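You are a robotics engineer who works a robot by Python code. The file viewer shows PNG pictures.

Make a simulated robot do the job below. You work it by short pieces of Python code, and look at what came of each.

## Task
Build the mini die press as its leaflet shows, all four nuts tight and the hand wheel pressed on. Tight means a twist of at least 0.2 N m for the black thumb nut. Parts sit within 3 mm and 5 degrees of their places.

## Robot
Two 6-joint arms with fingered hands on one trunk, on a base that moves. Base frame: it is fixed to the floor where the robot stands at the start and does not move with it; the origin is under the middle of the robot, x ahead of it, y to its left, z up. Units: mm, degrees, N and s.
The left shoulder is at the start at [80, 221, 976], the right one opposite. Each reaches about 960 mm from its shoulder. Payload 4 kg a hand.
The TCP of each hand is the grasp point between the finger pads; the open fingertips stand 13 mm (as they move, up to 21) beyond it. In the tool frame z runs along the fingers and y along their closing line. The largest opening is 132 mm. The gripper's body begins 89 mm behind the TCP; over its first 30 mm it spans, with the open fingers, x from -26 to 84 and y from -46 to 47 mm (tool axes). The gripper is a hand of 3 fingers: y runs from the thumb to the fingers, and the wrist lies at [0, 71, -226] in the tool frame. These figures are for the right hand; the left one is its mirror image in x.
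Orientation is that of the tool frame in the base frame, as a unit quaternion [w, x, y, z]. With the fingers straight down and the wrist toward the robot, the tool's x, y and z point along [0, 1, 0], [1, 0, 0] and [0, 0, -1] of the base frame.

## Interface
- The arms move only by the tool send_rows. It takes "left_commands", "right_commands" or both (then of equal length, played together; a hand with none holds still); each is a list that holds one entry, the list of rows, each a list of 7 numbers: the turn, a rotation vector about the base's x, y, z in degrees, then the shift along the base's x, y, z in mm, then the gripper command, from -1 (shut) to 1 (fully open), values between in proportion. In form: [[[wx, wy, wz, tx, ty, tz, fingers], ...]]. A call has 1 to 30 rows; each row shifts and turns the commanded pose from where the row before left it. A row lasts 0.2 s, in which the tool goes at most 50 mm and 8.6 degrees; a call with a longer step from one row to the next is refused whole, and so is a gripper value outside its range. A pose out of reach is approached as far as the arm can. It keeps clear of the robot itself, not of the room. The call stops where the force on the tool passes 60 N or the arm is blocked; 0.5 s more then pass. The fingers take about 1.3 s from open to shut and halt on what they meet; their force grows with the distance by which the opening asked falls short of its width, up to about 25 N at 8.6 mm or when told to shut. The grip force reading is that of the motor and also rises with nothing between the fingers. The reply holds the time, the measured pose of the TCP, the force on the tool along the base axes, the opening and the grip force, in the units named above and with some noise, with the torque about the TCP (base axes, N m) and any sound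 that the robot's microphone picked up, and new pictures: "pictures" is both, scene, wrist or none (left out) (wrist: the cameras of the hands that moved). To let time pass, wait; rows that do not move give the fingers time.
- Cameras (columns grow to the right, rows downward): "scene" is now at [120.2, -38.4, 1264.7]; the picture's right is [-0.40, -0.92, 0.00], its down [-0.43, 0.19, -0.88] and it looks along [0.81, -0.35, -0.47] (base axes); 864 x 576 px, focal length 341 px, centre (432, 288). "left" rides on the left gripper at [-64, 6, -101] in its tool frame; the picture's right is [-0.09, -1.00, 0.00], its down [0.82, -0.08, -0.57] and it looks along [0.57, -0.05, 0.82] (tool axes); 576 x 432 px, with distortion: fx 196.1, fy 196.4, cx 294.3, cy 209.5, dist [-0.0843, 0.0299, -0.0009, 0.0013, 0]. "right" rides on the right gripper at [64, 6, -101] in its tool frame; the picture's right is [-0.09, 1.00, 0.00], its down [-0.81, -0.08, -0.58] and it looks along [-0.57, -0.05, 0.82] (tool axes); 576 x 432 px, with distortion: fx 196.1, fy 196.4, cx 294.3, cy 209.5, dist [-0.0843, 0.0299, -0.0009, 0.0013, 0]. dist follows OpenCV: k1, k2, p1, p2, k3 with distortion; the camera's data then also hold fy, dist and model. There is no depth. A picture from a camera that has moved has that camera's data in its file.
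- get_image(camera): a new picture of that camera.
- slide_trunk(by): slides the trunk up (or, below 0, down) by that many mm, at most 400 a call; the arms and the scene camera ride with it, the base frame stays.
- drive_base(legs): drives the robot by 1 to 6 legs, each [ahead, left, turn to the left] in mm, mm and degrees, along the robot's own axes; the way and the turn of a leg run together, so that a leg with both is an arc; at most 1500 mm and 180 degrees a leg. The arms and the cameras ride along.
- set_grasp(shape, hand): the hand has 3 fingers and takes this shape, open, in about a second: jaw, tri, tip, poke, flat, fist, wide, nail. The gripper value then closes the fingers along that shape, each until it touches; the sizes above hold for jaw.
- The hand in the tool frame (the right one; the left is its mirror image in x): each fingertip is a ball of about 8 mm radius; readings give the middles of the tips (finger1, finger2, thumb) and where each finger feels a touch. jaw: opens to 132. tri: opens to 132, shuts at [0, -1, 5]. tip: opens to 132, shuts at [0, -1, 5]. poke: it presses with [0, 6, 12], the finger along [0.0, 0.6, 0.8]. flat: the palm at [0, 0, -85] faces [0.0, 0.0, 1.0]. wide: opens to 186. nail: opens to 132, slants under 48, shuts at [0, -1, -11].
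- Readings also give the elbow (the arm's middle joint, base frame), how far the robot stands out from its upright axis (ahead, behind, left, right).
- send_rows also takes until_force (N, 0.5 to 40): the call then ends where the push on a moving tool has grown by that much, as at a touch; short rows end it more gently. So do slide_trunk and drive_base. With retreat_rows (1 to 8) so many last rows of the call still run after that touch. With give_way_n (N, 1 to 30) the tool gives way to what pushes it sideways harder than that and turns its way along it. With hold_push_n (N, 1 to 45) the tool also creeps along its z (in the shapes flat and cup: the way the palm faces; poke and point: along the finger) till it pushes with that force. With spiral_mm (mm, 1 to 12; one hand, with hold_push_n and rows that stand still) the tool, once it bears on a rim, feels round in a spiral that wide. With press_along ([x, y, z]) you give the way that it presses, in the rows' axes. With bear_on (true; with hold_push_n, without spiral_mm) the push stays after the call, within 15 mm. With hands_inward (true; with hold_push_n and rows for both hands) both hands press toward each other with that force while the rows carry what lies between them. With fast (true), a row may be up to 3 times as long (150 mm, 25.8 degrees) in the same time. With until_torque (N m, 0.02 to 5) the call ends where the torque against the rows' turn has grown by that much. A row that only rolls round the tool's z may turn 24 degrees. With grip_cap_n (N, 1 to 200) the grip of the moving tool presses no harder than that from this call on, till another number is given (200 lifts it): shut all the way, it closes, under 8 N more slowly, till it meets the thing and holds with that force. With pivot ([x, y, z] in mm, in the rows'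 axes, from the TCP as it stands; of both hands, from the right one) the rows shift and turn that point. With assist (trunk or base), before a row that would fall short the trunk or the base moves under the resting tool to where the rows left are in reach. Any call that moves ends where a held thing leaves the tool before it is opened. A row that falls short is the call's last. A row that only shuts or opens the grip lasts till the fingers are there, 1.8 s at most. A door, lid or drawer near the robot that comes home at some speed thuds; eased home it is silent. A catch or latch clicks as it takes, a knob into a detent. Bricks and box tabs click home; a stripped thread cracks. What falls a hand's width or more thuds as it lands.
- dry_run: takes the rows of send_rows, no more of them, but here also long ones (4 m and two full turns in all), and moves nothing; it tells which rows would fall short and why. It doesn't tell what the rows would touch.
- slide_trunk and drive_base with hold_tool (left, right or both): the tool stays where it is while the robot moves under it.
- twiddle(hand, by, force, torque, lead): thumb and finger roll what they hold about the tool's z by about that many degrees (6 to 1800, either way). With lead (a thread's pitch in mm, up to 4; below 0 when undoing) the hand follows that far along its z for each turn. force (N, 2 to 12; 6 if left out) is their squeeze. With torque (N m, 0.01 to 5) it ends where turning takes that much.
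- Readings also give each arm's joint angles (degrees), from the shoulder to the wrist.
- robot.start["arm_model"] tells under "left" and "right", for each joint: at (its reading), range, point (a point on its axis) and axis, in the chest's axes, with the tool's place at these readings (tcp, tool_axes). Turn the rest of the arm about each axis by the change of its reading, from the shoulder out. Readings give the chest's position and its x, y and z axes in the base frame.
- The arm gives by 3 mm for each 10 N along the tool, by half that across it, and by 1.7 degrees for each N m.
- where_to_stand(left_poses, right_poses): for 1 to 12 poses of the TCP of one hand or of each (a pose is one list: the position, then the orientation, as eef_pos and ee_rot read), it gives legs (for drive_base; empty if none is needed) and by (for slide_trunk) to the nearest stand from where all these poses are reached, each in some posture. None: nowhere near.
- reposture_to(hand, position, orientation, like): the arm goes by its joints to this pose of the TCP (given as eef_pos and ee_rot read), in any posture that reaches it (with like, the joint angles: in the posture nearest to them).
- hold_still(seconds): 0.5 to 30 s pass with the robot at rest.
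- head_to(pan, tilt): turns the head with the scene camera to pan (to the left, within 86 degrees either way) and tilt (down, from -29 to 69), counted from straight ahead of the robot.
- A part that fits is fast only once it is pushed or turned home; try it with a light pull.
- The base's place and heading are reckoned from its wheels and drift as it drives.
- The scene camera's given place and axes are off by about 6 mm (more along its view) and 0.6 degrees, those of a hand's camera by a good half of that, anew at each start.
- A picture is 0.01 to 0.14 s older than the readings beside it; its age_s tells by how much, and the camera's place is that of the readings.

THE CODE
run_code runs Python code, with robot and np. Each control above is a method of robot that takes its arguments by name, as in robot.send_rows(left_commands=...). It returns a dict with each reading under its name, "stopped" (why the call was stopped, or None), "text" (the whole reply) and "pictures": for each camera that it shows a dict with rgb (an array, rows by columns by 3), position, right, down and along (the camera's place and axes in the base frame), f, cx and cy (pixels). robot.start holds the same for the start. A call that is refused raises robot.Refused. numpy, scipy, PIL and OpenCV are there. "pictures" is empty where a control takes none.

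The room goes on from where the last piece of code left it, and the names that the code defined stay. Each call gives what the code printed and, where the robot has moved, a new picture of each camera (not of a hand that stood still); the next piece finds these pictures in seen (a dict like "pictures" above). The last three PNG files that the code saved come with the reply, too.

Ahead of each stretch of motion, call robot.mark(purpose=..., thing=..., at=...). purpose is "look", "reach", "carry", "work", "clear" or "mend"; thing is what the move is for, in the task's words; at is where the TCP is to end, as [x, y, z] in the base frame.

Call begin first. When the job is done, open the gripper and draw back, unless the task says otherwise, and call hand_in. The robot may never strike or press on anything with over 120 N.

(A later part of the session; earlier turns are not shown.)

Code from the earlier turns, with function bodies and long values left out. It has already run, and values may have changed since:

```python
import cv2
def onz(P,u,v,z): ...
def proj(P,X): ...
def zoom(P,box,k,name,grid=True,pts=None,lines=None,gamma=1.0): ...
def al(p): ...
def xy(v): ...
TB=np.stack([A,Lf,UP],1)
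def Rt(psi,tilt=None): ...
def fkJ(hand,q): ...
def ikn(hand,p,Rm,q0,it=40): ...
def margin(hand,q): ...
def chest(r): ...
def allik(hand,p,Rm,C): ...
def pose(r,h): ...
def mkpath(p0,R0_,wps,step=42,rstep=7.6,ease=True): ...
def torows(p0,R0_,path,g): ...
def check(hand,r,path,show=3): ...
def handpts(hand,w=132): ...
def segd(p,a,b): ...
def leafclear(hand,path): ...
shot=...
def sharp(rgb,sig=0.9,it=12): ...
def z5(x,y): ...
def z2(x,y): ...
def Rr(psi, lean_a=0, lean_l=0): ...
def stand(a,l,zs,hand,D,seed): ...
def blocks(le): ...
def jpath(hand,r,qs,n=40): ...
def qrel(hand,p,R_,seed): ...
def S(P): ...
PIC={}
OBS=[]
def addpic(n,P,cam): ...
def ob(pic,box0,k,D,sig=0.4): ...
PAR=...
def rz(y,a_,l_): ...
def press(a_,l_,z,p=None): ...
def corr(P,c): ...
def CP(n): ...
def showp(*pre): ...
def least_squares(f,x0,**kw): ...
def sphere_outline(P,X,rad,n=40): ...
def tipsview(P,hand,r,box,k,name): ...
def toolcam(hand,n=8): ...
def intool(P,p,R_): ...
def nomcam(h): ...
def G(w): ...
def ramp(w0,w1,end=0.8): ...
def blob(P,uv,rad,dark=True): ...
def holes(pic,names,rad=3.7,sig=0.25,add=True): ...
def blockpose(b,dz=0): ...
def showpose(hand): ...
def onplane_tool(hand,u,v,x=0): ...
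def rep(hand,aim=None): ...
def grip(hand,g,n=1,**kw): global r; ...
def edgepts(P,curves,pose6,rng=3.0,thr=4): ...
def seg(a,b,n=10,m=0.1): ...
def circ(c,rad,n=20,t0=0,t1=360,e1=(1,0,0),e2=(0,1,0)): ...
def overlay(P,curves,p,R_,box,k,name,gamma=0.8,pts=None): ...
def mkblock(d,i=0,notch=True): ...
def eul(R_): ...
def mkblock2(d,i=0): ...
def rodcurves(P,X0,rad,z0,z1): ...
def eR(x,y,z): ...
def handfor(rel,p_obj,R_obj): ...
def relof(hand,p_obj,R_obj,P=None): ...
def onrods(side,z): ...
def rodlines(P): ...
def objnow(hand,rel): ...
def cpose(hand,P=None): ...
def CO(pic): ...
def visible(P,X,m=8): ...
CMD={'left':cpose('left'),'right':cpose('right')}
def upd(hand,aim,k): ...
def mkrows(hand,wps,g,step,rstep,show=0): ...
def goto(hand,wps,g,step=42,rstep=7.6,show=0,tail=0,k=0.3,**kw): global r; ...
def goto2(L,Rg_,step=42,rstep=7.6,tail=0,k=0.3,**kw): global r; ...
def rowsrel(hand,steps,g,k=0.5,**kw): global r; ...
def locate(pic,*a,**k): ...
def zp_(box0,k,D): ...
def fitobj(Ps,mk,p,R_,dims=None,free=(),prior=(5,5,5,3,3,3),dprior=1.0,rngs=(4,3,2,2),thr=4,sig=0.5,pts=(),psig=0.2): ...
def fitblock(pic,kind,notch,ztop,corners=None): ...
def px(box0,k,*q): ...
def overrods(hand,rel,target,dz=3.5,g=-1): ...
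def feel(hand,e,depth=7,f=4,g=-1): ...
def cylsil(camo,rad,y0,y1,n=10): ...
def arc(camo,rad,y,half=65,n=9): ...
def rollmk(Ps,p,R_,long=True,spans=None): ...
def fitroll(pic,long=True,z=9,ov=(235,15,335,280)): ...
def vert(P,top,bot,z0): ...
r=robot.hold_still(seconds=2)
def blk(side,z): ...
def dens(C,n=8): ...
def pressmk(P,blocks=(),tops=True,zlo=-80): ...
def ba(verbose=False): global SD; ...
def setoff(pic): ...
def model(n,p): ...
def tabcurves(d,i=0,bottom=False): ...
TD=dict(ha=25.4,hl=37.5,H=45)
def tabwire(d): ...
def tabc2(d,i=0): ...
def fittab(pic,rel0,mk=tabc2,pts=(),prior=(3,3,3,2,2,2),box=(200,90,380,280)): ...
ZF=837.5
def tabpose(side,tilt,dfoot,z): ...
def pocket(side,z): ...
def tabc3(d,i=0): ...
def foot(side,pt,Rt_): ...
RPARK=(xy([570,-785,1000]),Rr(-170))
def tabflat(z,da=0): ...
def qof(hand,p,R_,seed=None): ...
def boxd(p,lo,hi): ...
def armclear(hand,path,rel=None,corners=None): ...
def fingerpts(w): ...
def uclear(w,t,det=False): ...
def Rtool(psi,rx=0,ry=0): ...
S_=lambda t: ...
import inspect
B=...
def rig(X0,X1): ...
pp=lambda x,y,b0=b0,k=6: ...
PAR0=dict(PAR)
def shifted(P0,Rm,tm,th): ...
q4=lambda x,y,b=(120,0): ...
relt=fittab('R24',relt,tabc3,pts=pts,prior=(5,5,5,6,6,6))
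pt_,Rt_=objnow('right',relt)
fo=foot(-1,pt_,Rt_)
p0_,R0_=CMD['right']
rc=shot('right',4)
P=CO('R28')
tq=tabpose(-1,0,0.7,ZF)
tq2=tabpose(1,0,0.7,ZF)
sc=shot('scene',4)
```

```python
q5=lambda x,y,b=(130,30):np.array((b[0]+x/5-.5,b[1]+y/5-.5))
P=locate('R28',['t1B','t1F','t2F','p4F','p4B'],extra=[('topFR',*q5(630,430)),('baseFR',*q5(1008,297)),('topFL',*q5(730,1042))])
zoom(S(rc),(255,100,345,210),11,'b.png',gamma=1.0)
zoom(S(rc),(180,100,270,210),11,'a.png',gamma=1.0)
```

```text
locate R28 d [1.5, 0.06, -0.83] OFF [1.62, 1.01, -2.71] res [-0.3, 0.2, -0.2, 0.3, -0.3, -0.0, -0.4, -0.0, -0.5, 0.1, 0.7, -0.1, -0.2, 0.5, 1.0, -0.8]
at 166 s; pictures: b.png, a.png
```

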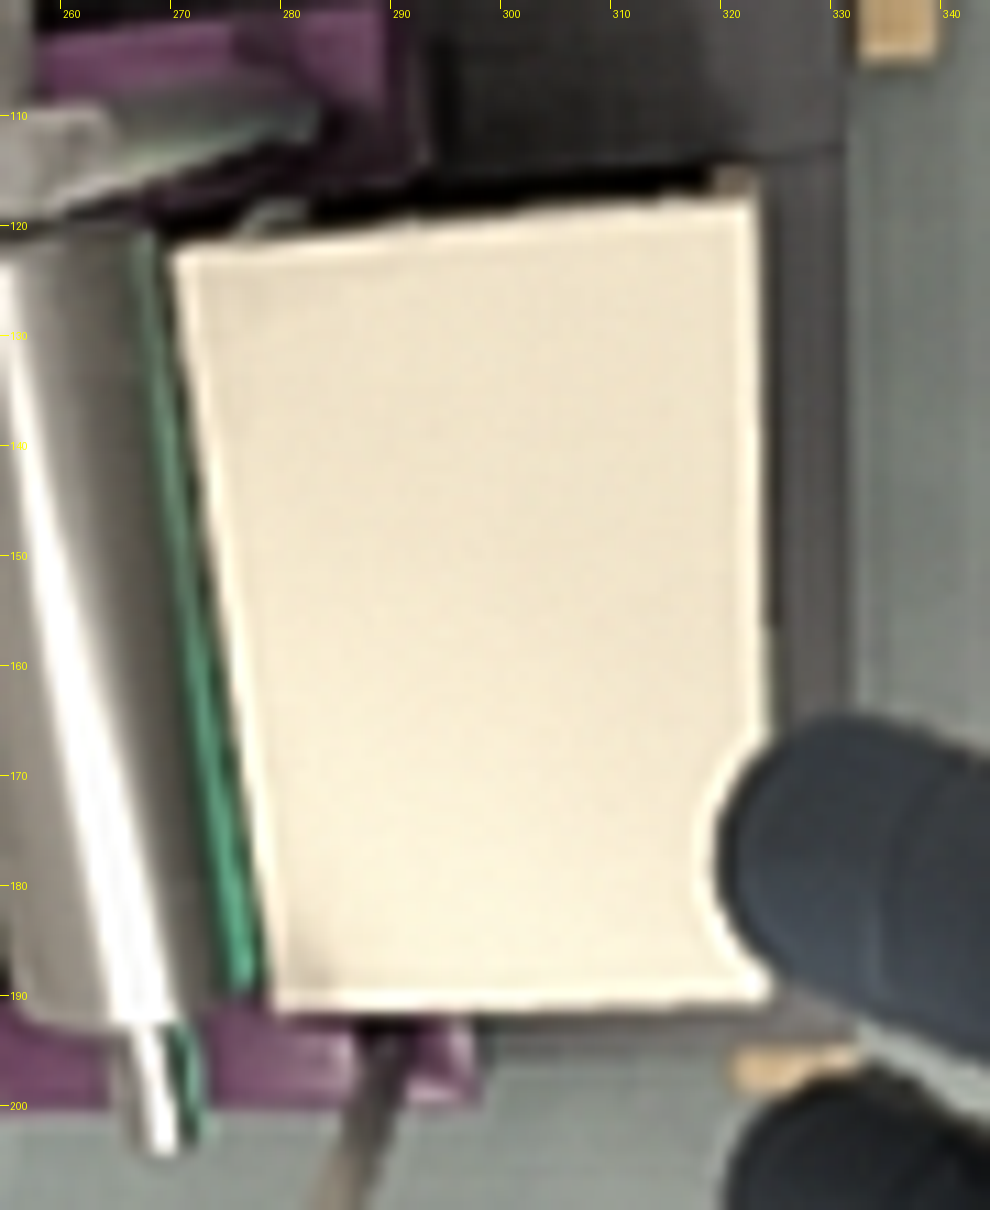

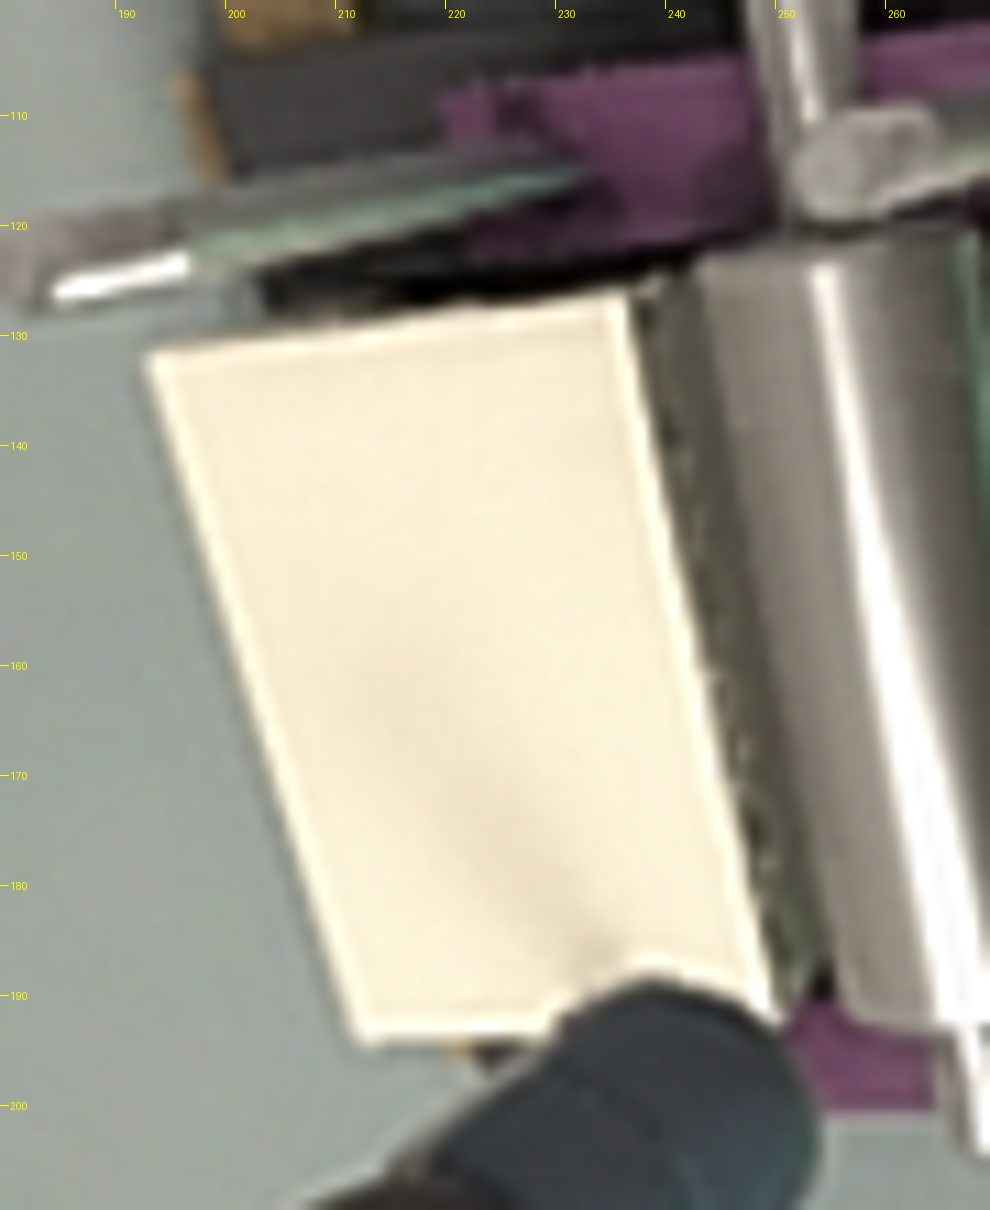

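```python
def inpress(v):
    d=np.array(v[:2])-[PAR['ca'],PAR['cl']];return np.r_[rz(-PAR['yaw'],*d),v[2]].round(1)
for b,pl in (((255,100),[(170,253),(760,203),(772,1002),(272,1014)]),((180,100),[(143,354),(628,294),(783,1026),(356,1047)])):
    print([inpress(al(onz(P,*pp(x,y,b,11),882.1))).tolist() for x,y in pl])
for n,(x,y,z) in dict(railend1=(392,108,838),railend2=(432,105,833),chockBR1=(348,340,838),chockBR2=(413,333,838),chockFR1=(936,262,838),axleend=(594,214,868),w1=(375,66,838)).items(): print(n,inpress(al(onz(P,*q5(x,y),z))))
```

```text
[[-17.5, -37.7, 882.1], [-70.0, -37.7, 882.1], [-69.5, 37.7, 882.1], [-17.2, 37.6, 882.1]]
[[70.2, -36.9, 882.1], [18.1, -37.4, 882.1], [18.1, 37.9, 882.1], [70.4, 38.9, 882.1]]
railend1 [  53.1 -113.3  838. ]
railend2 [  46.  -113.7  833. ]
chockBR1 [ 78.3 -70.7 838. ]
chockBR2 [ 60.8 -70.1 838. ]
chockFR1 [-63.3 -70.9 838. ]
axleend [  1.1 -84.2 868. ]
w1 [  54.7 -120.9  838. ]
at 166 s; pictures: none, as the robot has not moved
```

```python
Rp=Rr(190,8,0)
pA=xy(press(54,-88,872));pB=xy(press(54,-88,847))
for nm,t_ in dict(f1=[12,8,5],f2=[-12,8,5],th=[0,-9,4],k2=[-12,33,-42],kt=[0,-33,-42],cam=[64,6,-101]).items(): print(nm,inpress(al(pB+Rp@t_)))
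wps=[(xy(press(10,-50,990)),Rr(186,2,-5)),(xy(press(52,-90,965)),Rp),(xy(press(54,-90,920)),Rp),(pA,Rp)]
path=mkpath(*CMD['right'],wps,step=36)
for p_,R_ in path:
    m=min(boxd(al(p_+R_@t_[:3]),model('ft'+n,PAR),model('top'+n,PAR))-3-t_[3] for n in('FR','BR') for t_ in ([-12,20,5,9],[12,20,5,9],[0,-20,4,9],[-12,38,-42,15],[0,-38,-42,15],[0,0,-105,30]))
    print(inpress(al(p_)),round(m))
end=(pB+TB@[-23.5,58,0],Rp)
_=check('right',r,path+[(pB,Rp),end],show=2)
```

```text
f1 [  47.8 -100.2  840.2]
f2 [ 44.4 -76.6 843.5]
th [ 62.9 -86.2 843.3]
k2 [ 19.4 -86.6 889.4]
kt [ 86.5 -89.3 889.4]
cam [  56.5 -165.6  938.1]
[-34.3 -10.2 984.9] 33
[ -9.4 -32.3 989.5] 18
[ 15.4 -55.1 989.5] 24
[ 38.7 -77.5 980.5] 19
[ 52.7 -90.2 956.2] 20
[ 54.  -90.1 922.5] 20
[ 54.2 -88.9 888.8] 19
[ 54. -88. 872.] 18
0 tcp [ 513. -613.  985.] q [ 32.   2. 132.  22. -92. 153.] elb [ 186. -457.  985.] wr [ 415. -600. 1199.] e0
2 tcp [ 565. -656.  990.] q [ 36.  16. 117.  30. -96. 151.] elb [ 252. -510. 1007.] wr [ 477. -674. 1208.] e0
4 tcp [ 603. -690.  956.] q [ 37.  24.  98.  34. -94. 146.] elb [ 288. -543. 1031.] wr [ 534. -733. 1178.] e0
6 tcp [ 605. -688.  889.] q [ 37.  20.  91.  34. -86. 141.] elb [ 272. -529. 1020.] wr [ 535. -732. 1111.] e0
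8 tcp [ 604. -687.  847.] q [ 37.  19.  86.  34. -81. 137.] elb [ 265. -524. 1016.] wr [ 535. -731. 1069.] e0
9 tcp [ 581. -629.  847.] q [ 33.  11.  98.  32. -81. 142.] elb [ 230. -488.  997.] wr [ 511. -673. 1069.] e0
rows 10 min margin 15 max joint step 11
at 166 s; pictures: none, as the robot has not moved
```

```python
pA=xy(press(54,-87,868));pB=xy(press(54,-86,847))
wps[-1]=(pA,Rp)
robot.mark(purpose='mend',thing='mat',at=[float(x) for x in pB])
goto('right',wps,ramp(40,0,0.4),step=36,tail=1,k=0.6,grip_cap_n=200)
rc=shot('right',4);addpic('R29',rc,'right');P=CO('R29')
print(inpress(al(cpose('right')[0])),r['right_fingertips'])
base=dens(np.array([xy(press(x,y,842)) for x,y in((78,62),(78,-62),(-78,-62),(-78,62),(78,62))]))
zoom(S(rc),(130,30,430,280),4,'b.png',lines=rodlines(P)+[proj(P,base)],gamma=0.8)
```

```text
rows 8 min margin 15 max joint step 10
t 168.8 right stopped:None F [-1.  -0.1 -0.3] T [0.02, 0.02, 0.0] w 0.0 g 24.7 at [602.96, -685.34, 869.07] err [-1.44, 0.94, 1.07] rot [0.26, 0.02, -0.23]
[ 52.6 -86.  869.1] [[11.9, 1.6, 2.7], [-12.1, 0.9, 3.3], [0.6, -0.7, 0.2]]
at 169 s; pictures: scene, right, b.png
```

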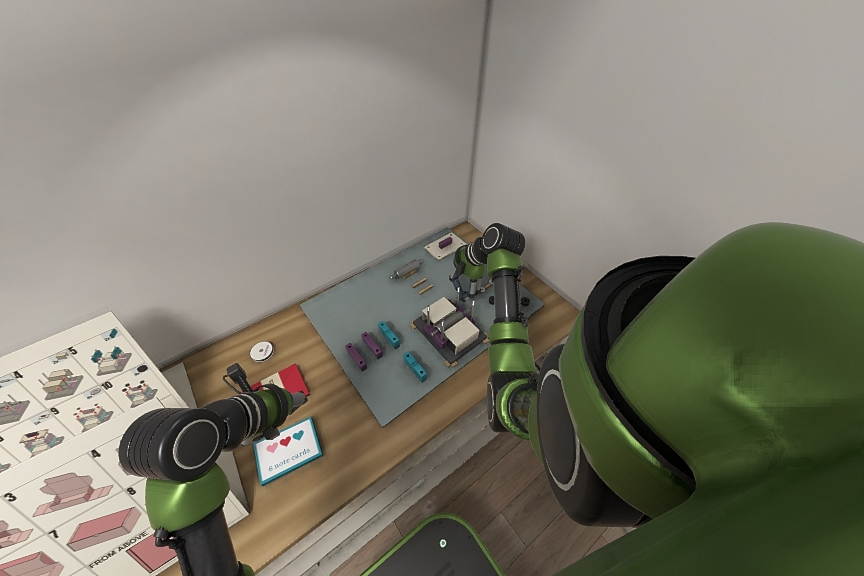

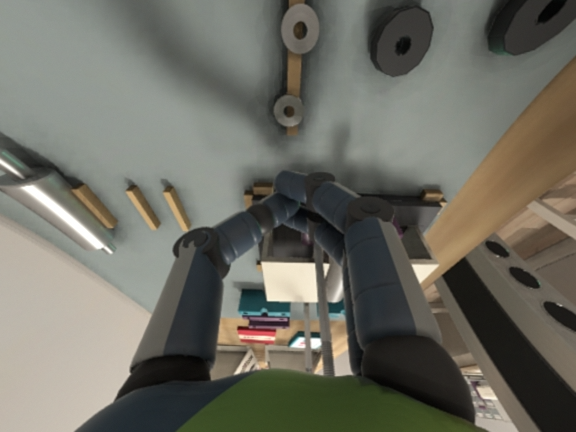

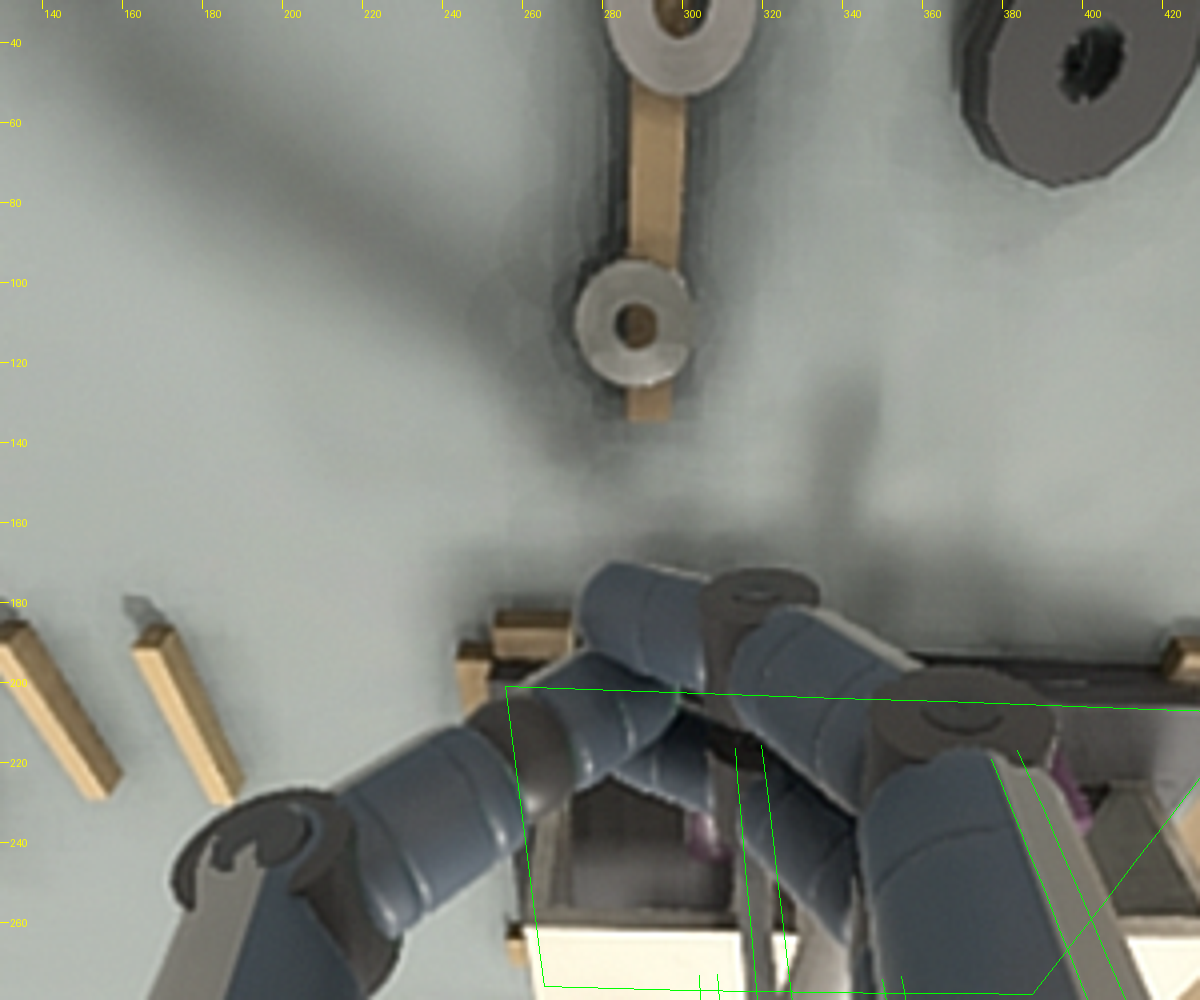

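```python
robot.mark(purpose='mend',thing='mat',at=[float(x) for x in xy(press(53,-82,846)+[-23.5,53,0])])
rowsrel('right',[(0,0,-6),(0,0.5,-7),(0,0.5,-6),(0,1,-3.5)],-1,until_force=3)
if not r['stopped']:
    rowsrel('right',[(0,2,0)]*5,-1,until_force=4)
    print(inpress(al(cpose('right')[0])))
```

```text
t 170.2 right stopped:None F [ 0.5 -0.4 -0.6] T [-0.02, -0.02, 0.01] w 0.0 g 25.1 at [602.98, -683.54, 845.72] err [-0.56, 0.18, -0.42] rot [0.06, 0.12, -0.13]
t 171.7 right stopped:stopped in row 5 (right hand): the force on the tool changed by as much as was asked; the commanded pose now lies on the row's line, as far along as the tool got F [-0.3 -1.7  1. ] T [-0.0, -0.01, 0.01] w 0.0 g 25.2 at [604.93, -680.0, 845.89] err [1.67, -6.37, -0.05] rot [0.01, 0.01, -0.07]
  > stopped in row 5 (right hand): the force on the tool changed by as much as was asked; the commanded pose now lies on the row's line, as far along as the tool got
[ 54.8 -80.7 845.9]
at 172 s; pictures: scene, right
```

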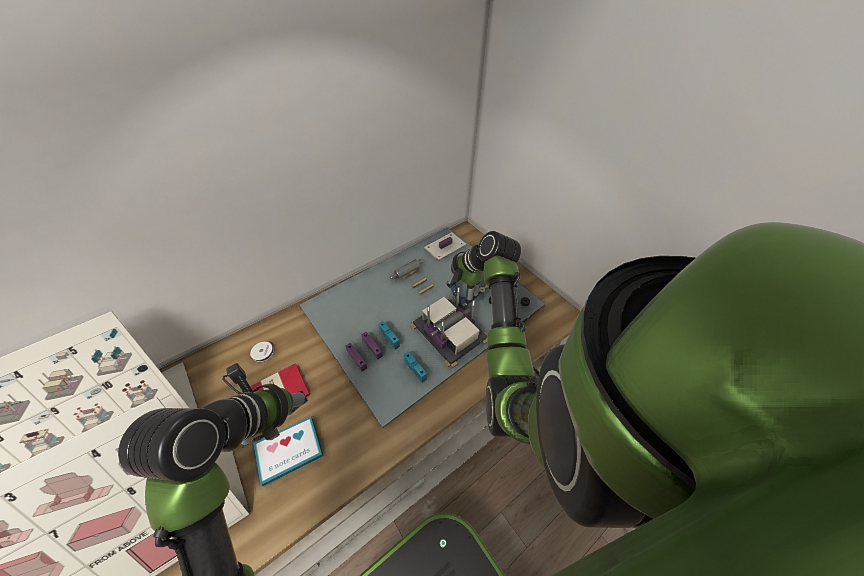

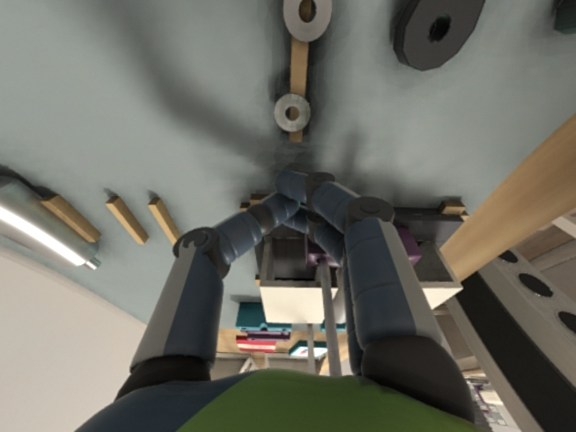

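```python
p_start=al(cpose('right')[0])
rowsrel('right',[(0,2,0),(-0.5,3,0)]+[(-2.1,4.5,0)]*5,-1,until_force=32)
print(al(cpose('right')[0])-p_start,r['right_fingertips'])
def matnow(name,names=('t1B','t1F','t2B','t2F','p3B','p3F','p4B','p4F'),guess=(0,0)):
    sc=shot('scene',4);addpic(name,sc,'scene');P=CP(name);X0=[];X1=[]
    for n in names:
        x=model(n,PAR);uv=proj(P,xy(x+[guess[0],guess[1],0]))[0];best=None
        g=sc['rgb'].astype(float).max(2);g=cv2.GaussianBlur(g,(0,0),0.8);u0,v0=int(round(uv[0])),int(round(uv[1]));W=g[v0-3:v0+4,u0-3:u0+4];j,i=np.unravel_index(W.argmin(),W.shape)
        u,v,_=blob(P,(u0-3+i,v0-3+j),1.6);X0.append(x[:2]);X1.append(al(onz(P,u,v,x[2]))[:2])
    X0=np.array(X0);X1=np.array(X1);Rm,tm,th=rig(X0,X1);c=np.array([PAR['ca'],PAR['cl']])
    print('shift of press',(Rm@c+tm-c).round(1),'turn %.2f'%th,'res',np.abs(X0@Rm.T+tm-X1).max().round(1));return Rm,tm,th
_=matnow('P13',guess=(-8,20))
zoom(S(PIC['P13'][0]),(280,200,580,440),4,'a.png')
```

```text
t 173.7 right stopped:None F [  6.8 -17.2  -1.3] T [-0.19, -0.06, -0.11] w 0.0 g 24.7 at [594.61, -658.6, 844.46] err [0.68, -6.1, -1.43] rot [-0.74, -0.32, -0.41]
  > right_touch: [-, [-13.3, -2.3, 6.7], -]
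[-10.3  21.4  -1.4] [[11.9, 1.6, 2.7], [-12.1, 0.1, 1.9], [0.6, -0.7, 0.2]]
shift of press [-10.5  17.9] turn 0.45 res 13.2
at 174 s; pictures: scene, right, a.png
```

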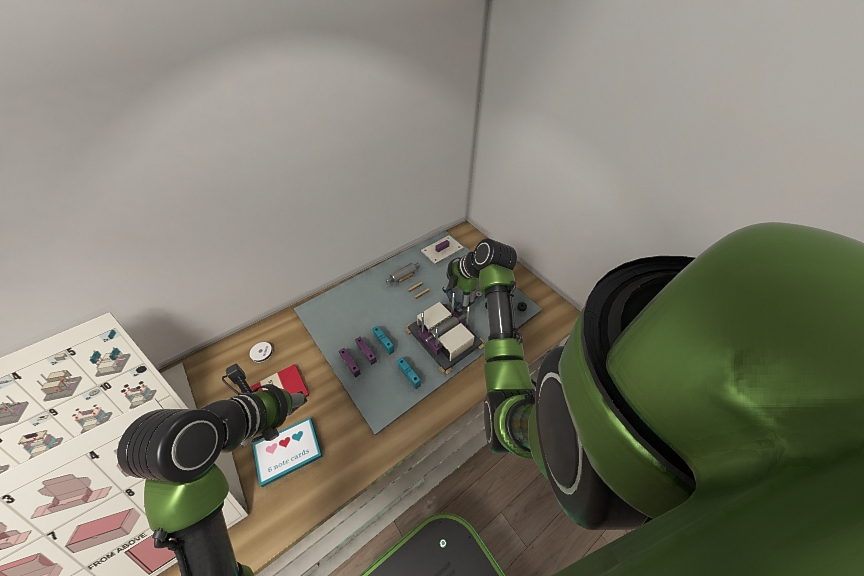

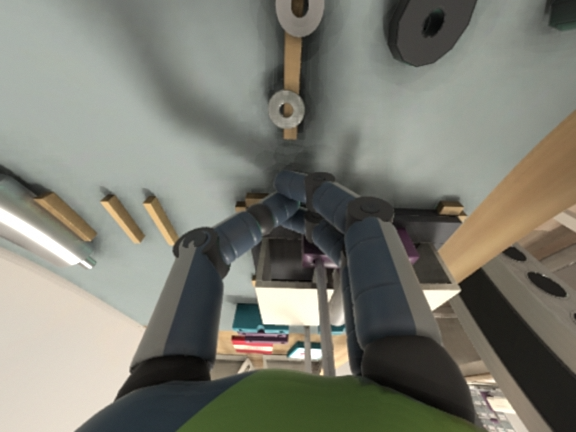

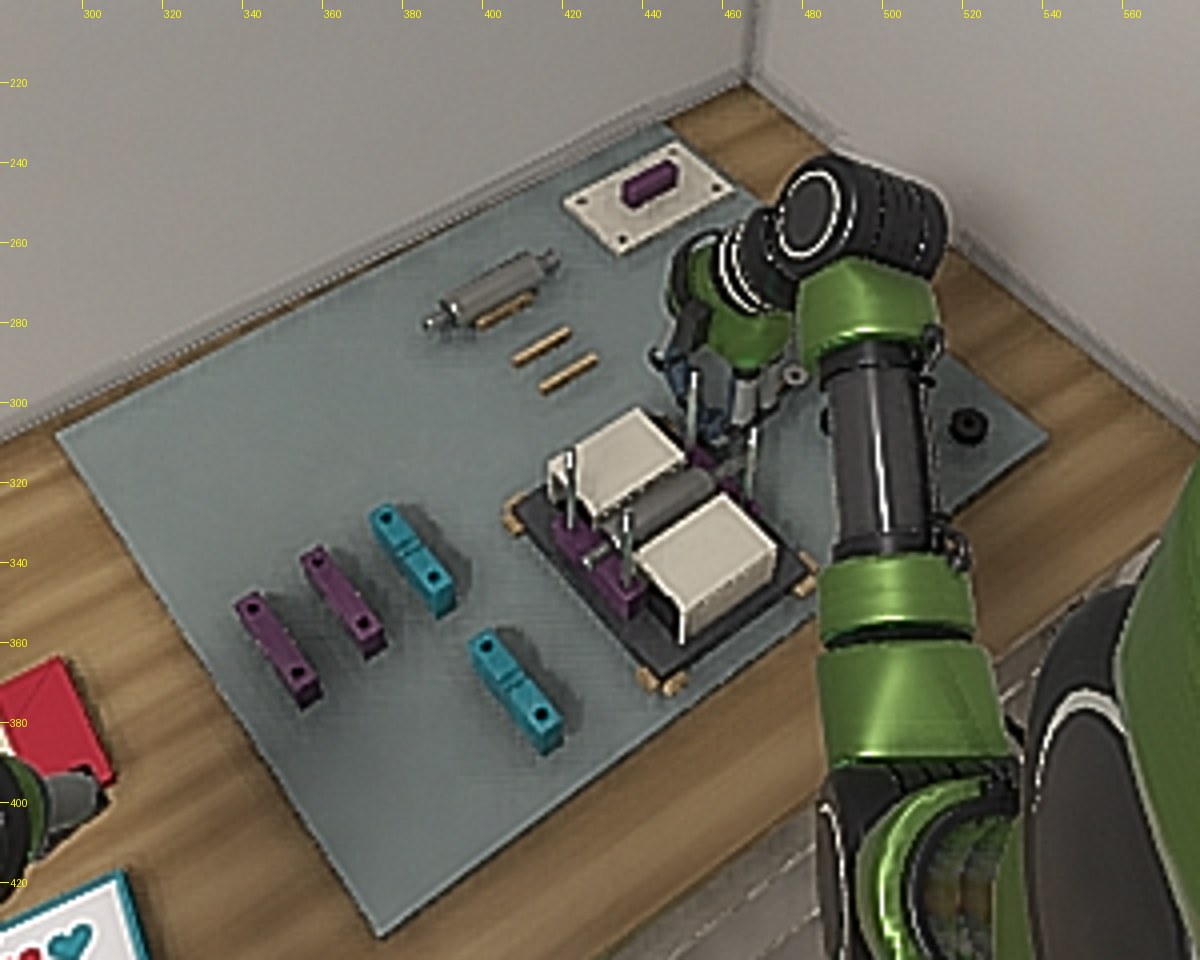

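```python
rowsrel('right',[(-2.3,4.4,0.15)]*7,-1,until_force=16)
print(al(cpose('right')[0])-p_start)
if not r['stopped']:
    p0_=al(cpose('right')[0]);CMD['right']=cpose('right')
    print(RPARK)
    wps=[(xy(p0_+[2,-9,3]),Rp),(xy(p0_+[3,-16,30]),Rp),(xy(p0_+[0,-60,105]),Rr(190,4,0)),(xy([570,-785,1000]),Rr(-170))]
    robot.mark(purpose='clear',thing='mat',at=[float(x) for x in wps[-1][0]])
    goto('right',wps,ramp(0,33,0.9),step=36)
    Rm2,tm2,th2=matnow('P14',guess=(-23,50))
    zoom(S(PIC['P14'][0]),(280,200,580,440),5,'a.png')
```

```text
t 175.5 right stopped:None F [  6.  -17.9   0.1] T [-0.13, -0.04, -0.12] w 0.0 g 25.2 at [578.82, -628.05, 846.03] err [0.65, -3.29, -0.2] rot [-0.32, -0.21, -0.16]
  > right_touch: [-, [-11.4, -2.1, 7.2], -]
[-26.1  52.    0.1]
(array([ 806.9, -538.5, 1000. ]), array([[ 0.5, -0.9,  0. ],
       [-0.9, -0.5,  0. ],
       [ 0. ,  0. , -1. ]]))
rows 8 min margin 15 max joint step 4
t 177.6 right stopped:None F [-0.2  0.3  0.6] T [0.0, 0.0, -0.02] w 33.0 g 0.1 at [566.83, -776.85, 999.99] err [-3.17, 8.15, -0.01] rot [0.78, 0.19, 0.48]
shift of press [-28.2  51.8] turn -1.76 res 13.4
at 178 s; pictures: scene, right, a.png
```

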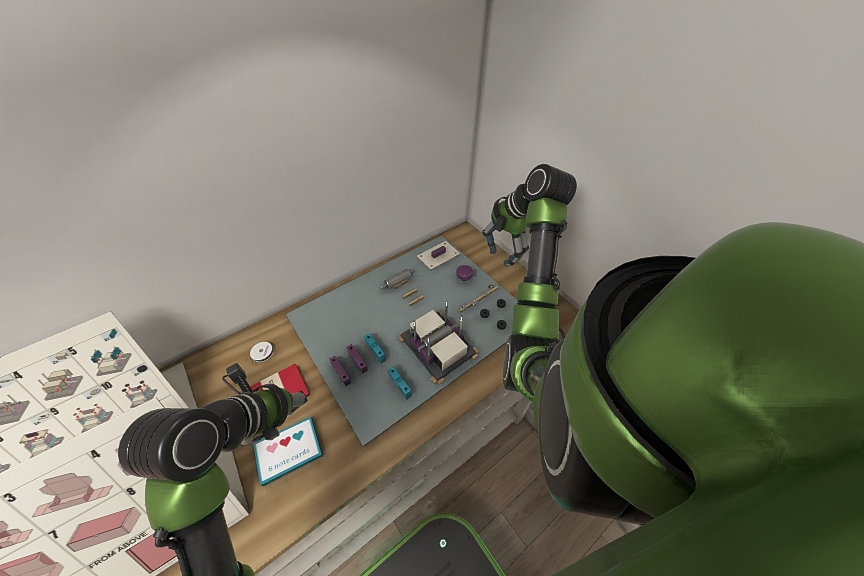

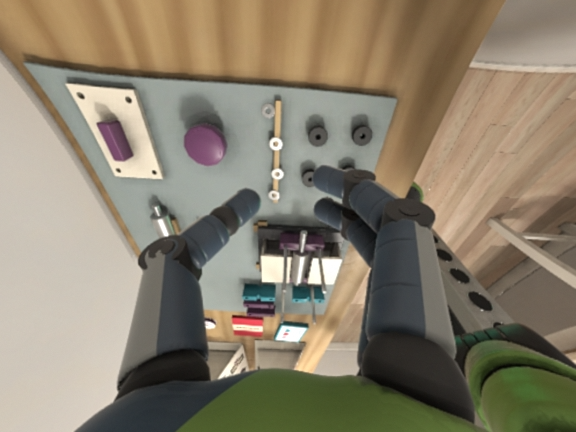

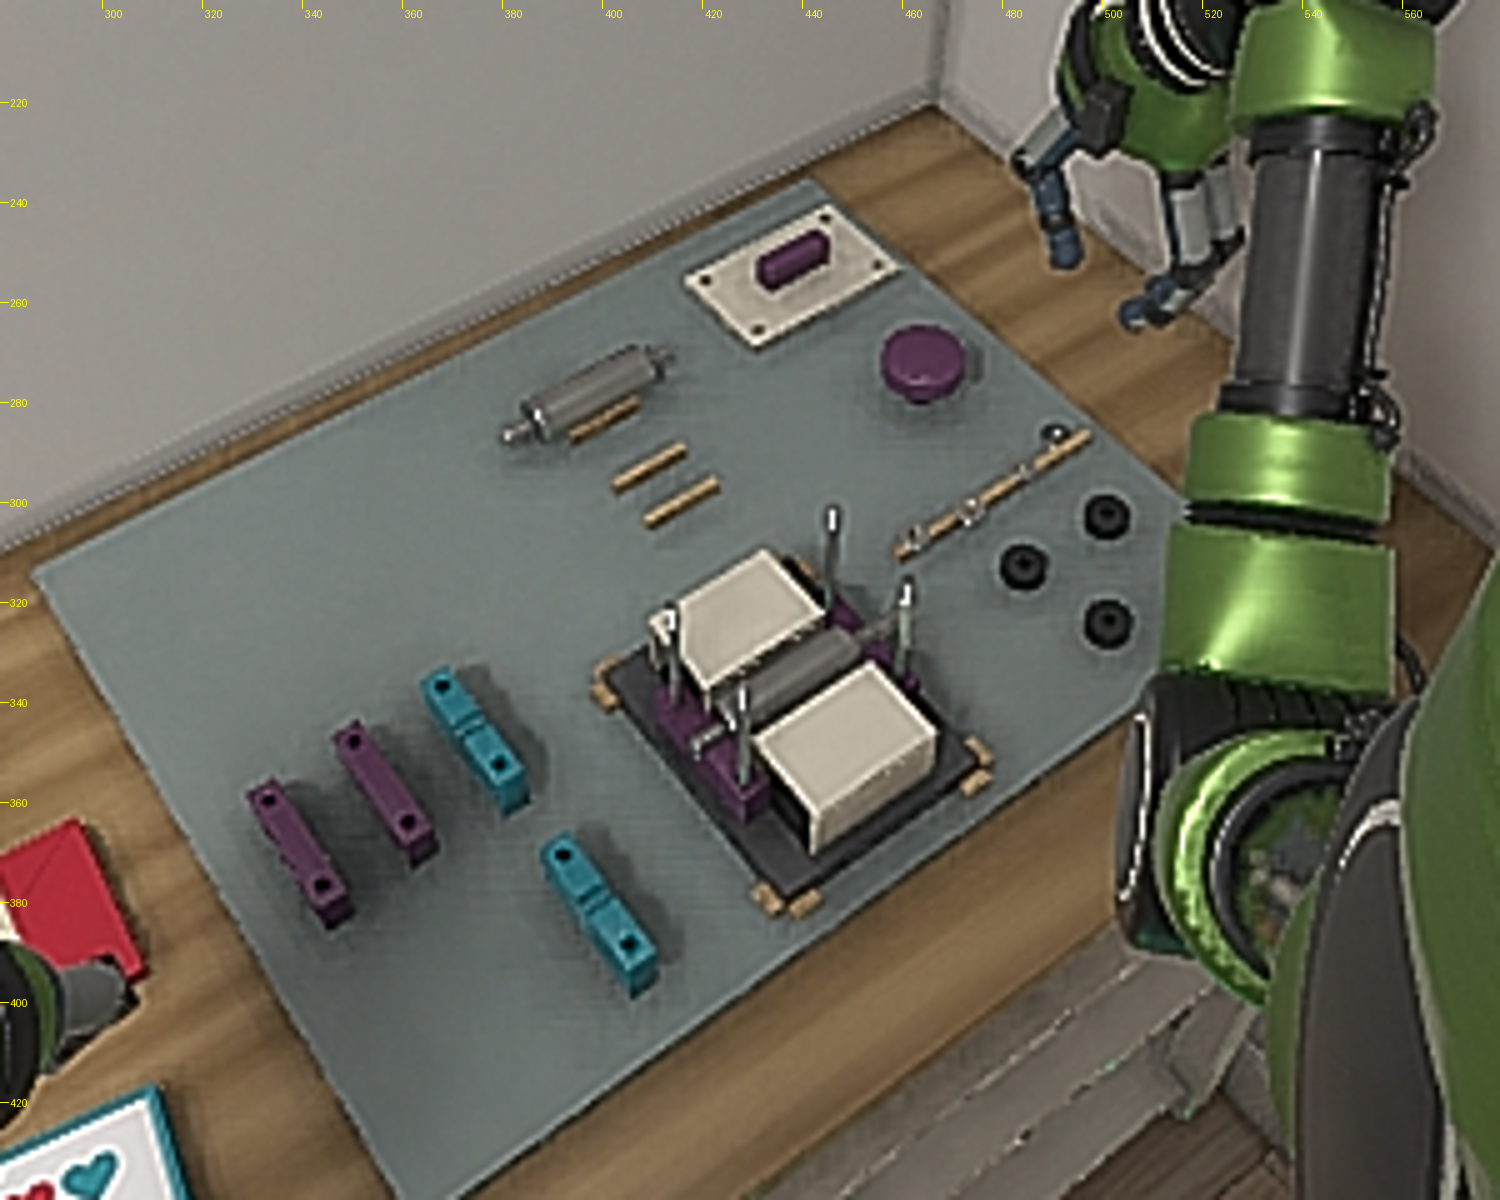

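```python
N={'matLB':(33,573),'t2B':(442,686),'t2F':(499,764),'p4B':(354,741),'p4F':(408,821),'p3B':(268,800),'p3F':(323,885),'t1B':(563,855),'t1F':(628,944),'plBL':(705,280),'plFL':(757,329),'plFR':(877,265),'plBR':(825,217),'n1':(1024,567),'n2':(1107,516),'n3':(1108,624),'wheel':(923,356)}
f5=lambda p:(280+p[0]/5-.5,200+p[1]/5-.5)
X0=[];X1=[]
for n,(p0,p1,z) in B.items():
    a0=al(onz(CP('P9'),*f5(p0),z));a1=al(onz(CP('P14'),*f5(N[n]),z));X0.append(a0[:2]);X1.append(a1[:2])
X0=np.array(X0);X1=np.array(X1);Rm2,tm2,th2=rig(X0,X1);print(th2,(X0@Rm2.T+tm2-X1).round(1).tolist())
print('corner',al(onz(CP('P14'),*f5((933,103)),830)),al(onz(CP('P9'),*f5((933,104)),830)))
PAR.update(shifted(PAR0,Rm2,tm2,th2))
print({k:round(PAR[k],1) for k in ('ca','cl','yaw','t1a','t1l','t1y','t2a','t2l','p3a','p3l','p4a','p4l','pla','pll')})
rc=shot('right',4);addpic('R30',rc,'right');lc=shot('left',4);addpic('L20',lc,'left')
P=CO('L20');names=['t1B','t1F','t2B','t2F','p3B','p3F','p4B','p4F']
zoom(S(lc),(400,40,576,260),5,'a.png',pts=[proj(P,xy(model(n,PAR)))[0] for n in names])
zoom(S(rc),(240,85,390,215),8,'b.png')
```

```text
0.8393129093729692 [[0.7, 0.1], [0.1, -0.2], [0.2, -0.3], [-0.3, 0.2], [-0.2, 0.1], [-0.4, -0.2], [0.6, 0.3], [0.5, -0.0], [-0.4, -0.0], [-0.4, 0.7], [-0.4, -0.5], [-0.1, -1.4], [-0.1, 1.4], [0.3, -0.2], [0.7, -0.4], [0.4, -0.5], [-1.2, 1.1]]
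corner [ 880.  -944.1  830. ] [ 879.2 -943.6  830. ]
{'ca': 531.0, 'cl': -550.6, 'yaw': np.float64(0.6), 't1a': 495.5, 't1l': -411.0, 't1y': np.float64(0.3), 't2a': 611.7, 't2l': -411.4, 'p3a': 609.7, 'p3l': -312.1, 'p4a': 614.6, 'p4l': -360.8, 'pla': 796.1, 'pll': -753.5}
at 178 s; pictures: a.png, b.png
```

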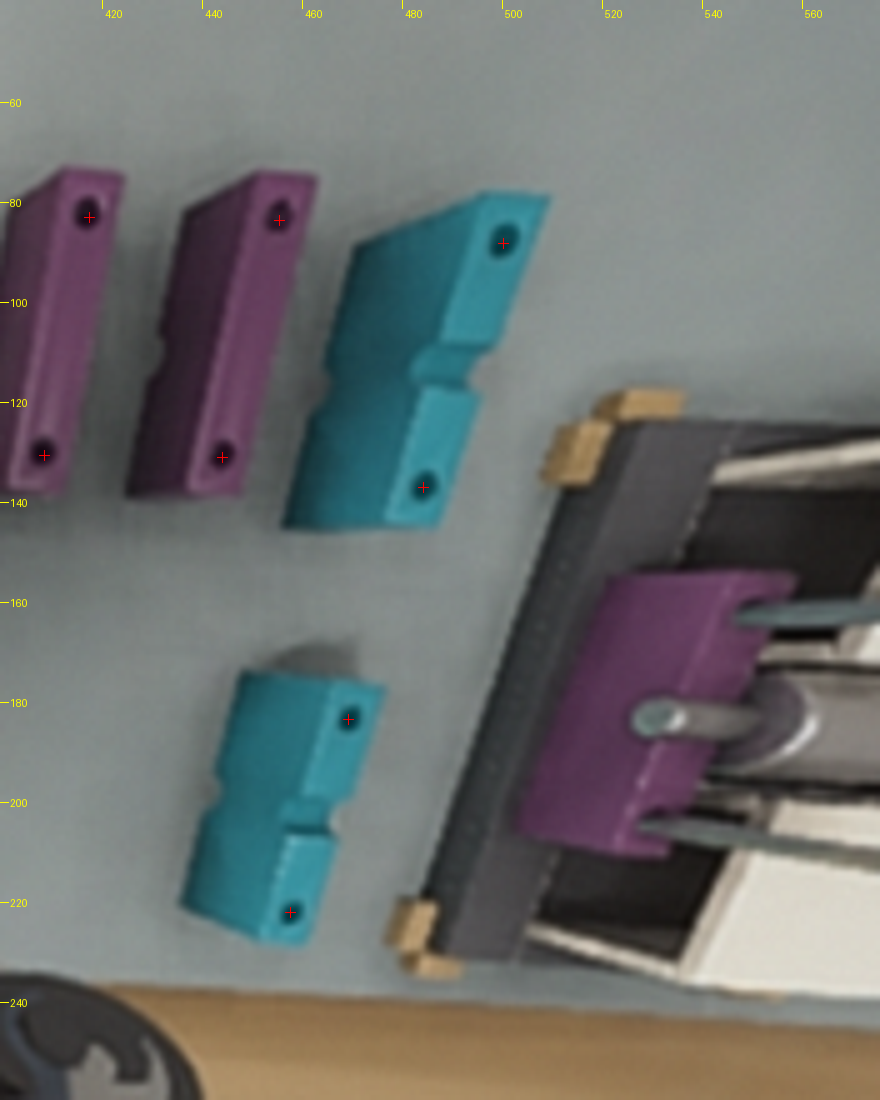

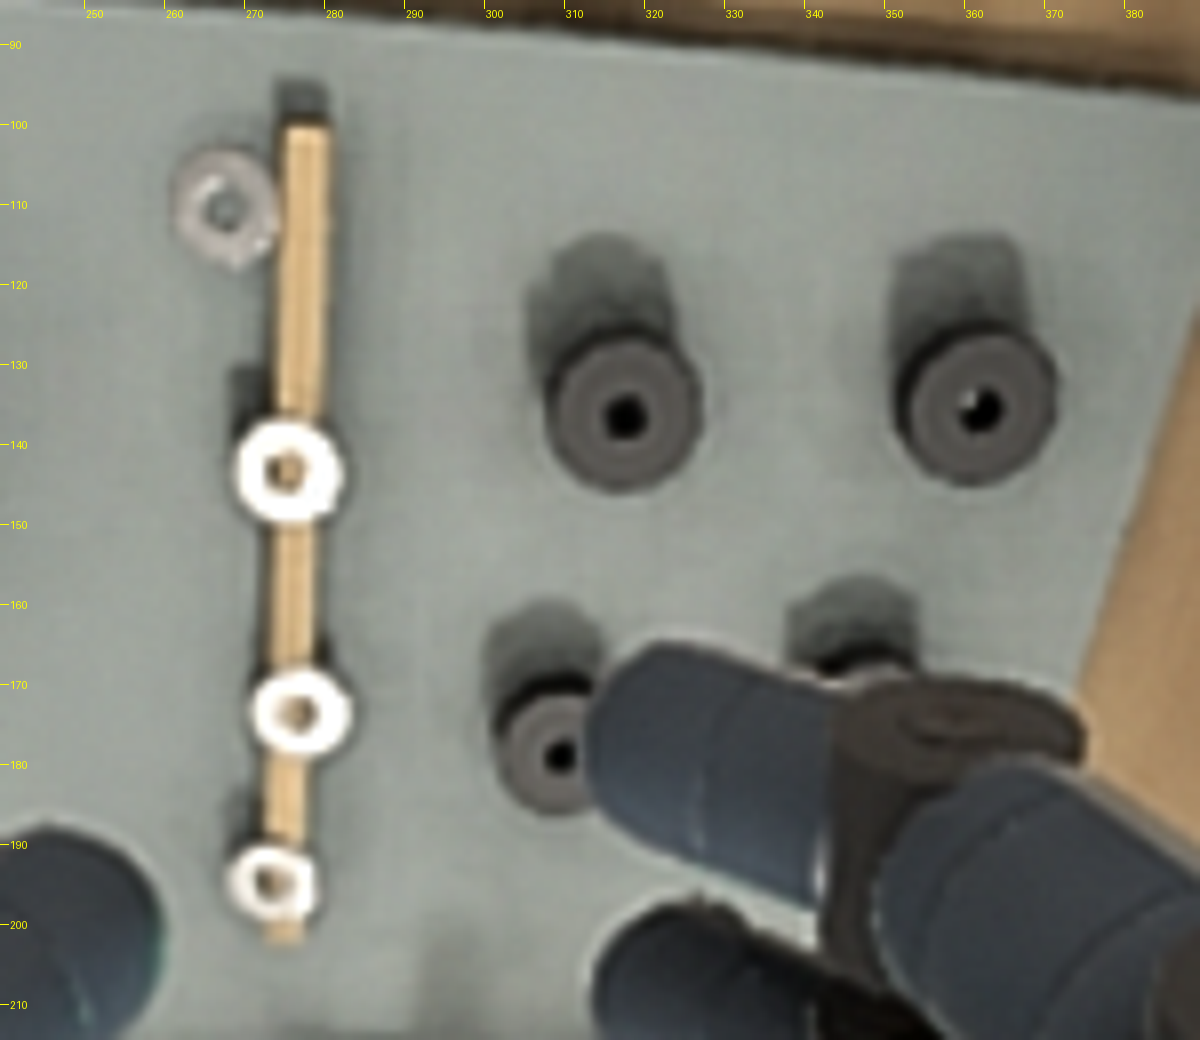

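```python
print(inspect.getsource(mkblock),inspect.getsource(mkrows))
OBS.clear()
P=locate('L20',['t1B','t1F','t2B','t2F','p3B','p3F','p4B','p4F'])
bp=blockpose('t1',24)
wps=[(xy([498,-340,950]),Rr(90,0,-7)),(bp[0]+[0,0,22],bp[1]),bp]
robot.mark(purpose='reach',thing='teal block',at=[float(x) for x in blockpose('t1')[0]])
goto('left',wps,G(27),tail=1,k=0.6,grip_cap_n=200)
lc=shot('left',4);addpic('L21',lc,'left');P=locate('L21',['t1B','t1F','t2F'])
zoom(S(lc),(220,60,400,260),5,'a.png',pts=[proj(P,xy(model(n,PAR)))[0] for n in ['t1B','t1F','t2F']])
showpose('left');print(r['left_fingertips'])
```

```text
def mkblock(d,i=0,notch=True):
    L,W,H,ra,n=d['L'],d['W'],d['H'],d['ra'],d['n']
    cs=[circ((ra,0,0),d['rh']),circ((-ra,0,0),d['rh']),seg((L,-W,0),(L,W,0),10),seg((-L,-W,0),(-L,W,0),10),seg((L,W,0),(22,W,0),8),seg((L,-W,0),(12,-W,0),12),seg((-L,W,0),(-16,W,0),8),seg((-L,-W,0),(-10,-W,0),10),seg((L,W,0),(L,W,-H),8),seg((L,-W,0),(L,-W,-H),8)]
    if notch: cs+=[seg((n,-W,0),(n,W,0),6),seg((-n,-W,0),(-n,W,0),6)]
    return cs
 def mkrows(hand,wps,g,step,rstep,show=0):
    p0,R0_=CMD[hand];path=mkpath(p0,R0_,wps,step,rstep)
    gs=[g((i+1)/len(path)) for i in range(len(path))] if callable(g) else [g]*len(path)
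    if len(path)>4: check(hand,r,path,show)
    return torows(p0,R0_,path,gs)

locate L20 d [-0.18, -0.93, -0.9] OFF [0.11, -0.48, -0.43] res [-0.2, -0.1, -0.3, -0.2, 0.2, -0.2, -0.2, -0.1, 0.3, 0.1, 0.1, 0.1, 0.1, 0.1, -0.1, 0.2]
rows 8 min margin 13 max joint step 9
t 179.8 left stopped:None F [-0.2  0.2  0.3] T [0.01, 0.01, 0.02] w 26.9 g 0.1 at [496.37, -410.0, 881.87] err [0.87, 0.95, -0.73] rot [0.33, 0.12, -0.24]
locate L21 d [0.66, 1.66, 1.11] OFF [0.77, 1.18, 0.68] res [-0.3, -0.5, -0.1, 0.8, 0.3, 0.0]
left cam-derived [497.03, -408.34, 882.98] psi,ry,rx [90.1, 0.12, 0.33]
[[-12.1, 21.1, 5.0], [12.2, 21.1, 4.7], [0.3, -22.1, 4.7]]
at 180 s; pictures: scene, left, a.png
```

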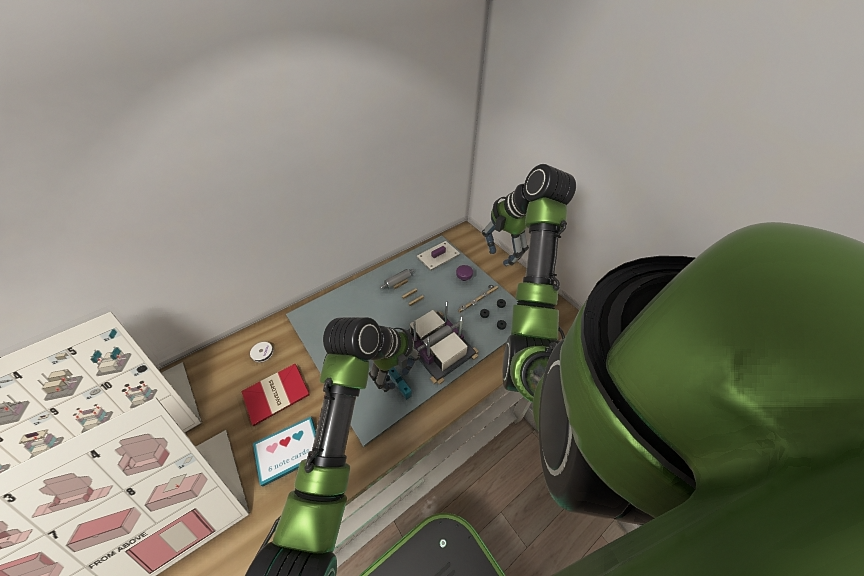

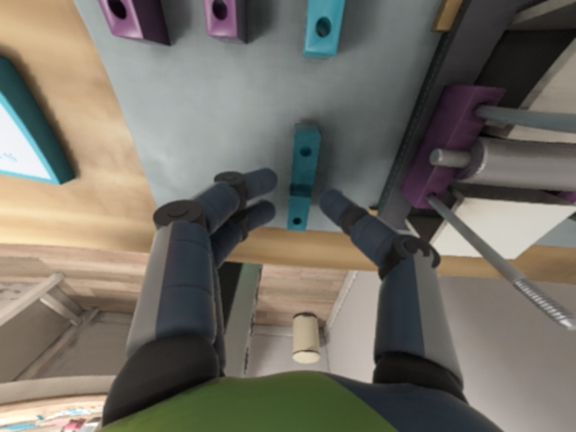

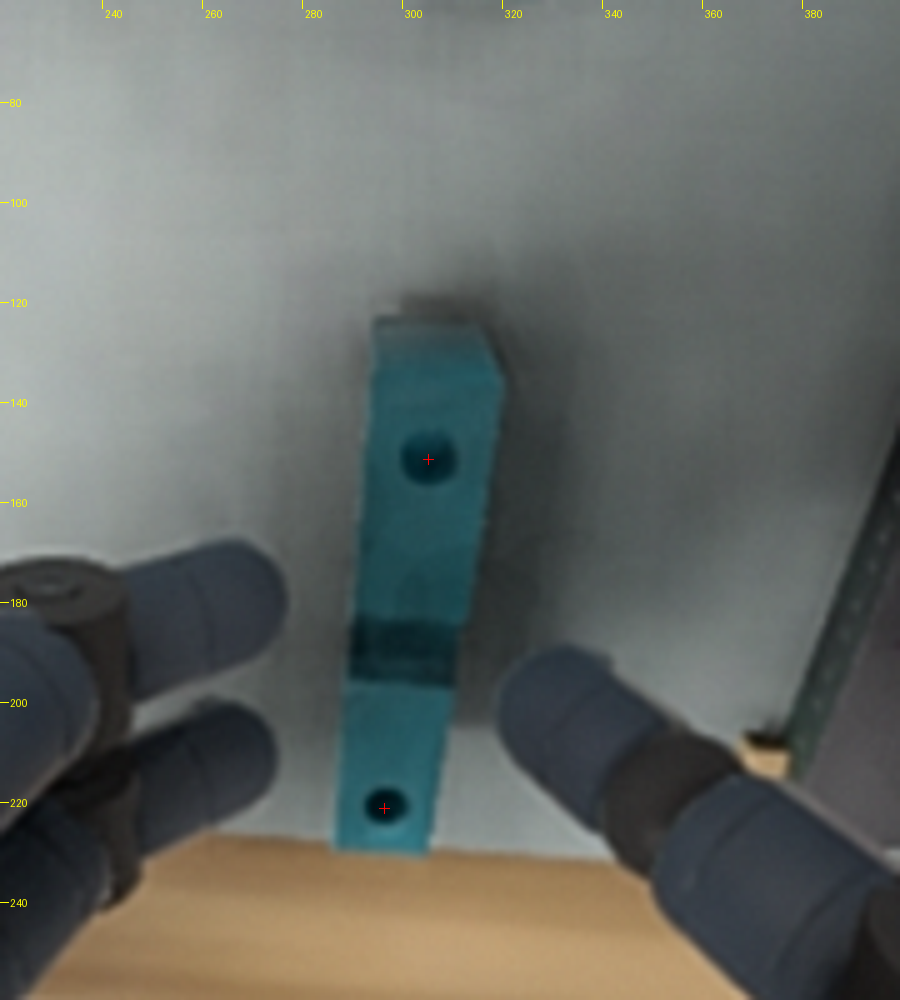

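```python
bp=blockpose('t1',0.3)
goto('left',[(bp[0]+[0,0,10],bp[1]),bp],G(27),step=12,tail=0,k=0.6)
grip('left',-1)
lc=shot('left',4);addpic('L22',lc,'left')
zoom(S(lc),(240,100,360,280),6,'a.png')
```

```text
t 181.1 left stopped:None F [ 0.4  0.  -0.3] T [0.02, -0.02, 0.0] w 26.9 g 0.0 at [494.89, -411.47, 857.78] err [-0.61, -0.52, -1.12] rot [-0.21, 0.25, 0.27]
t 182.3 left stopped:None F [ 0.2  0.5 -0.1] T [0.02, -0.03, 0.02] w 11.8 g 25.0 at [495.08, -411.45, 857.65]
  > left_touch: [[-11.0, 9.8, 5.0], [12.2, 9.9, 5.4], [0.2, -5.3, 2.8]]
  tips [[-11.3, 15.7, 5.3], [11.3, 14.6, 4.5], [0.2, -12.2, 2.1]]
at 182 s; pictures: scene, left, a.png
```

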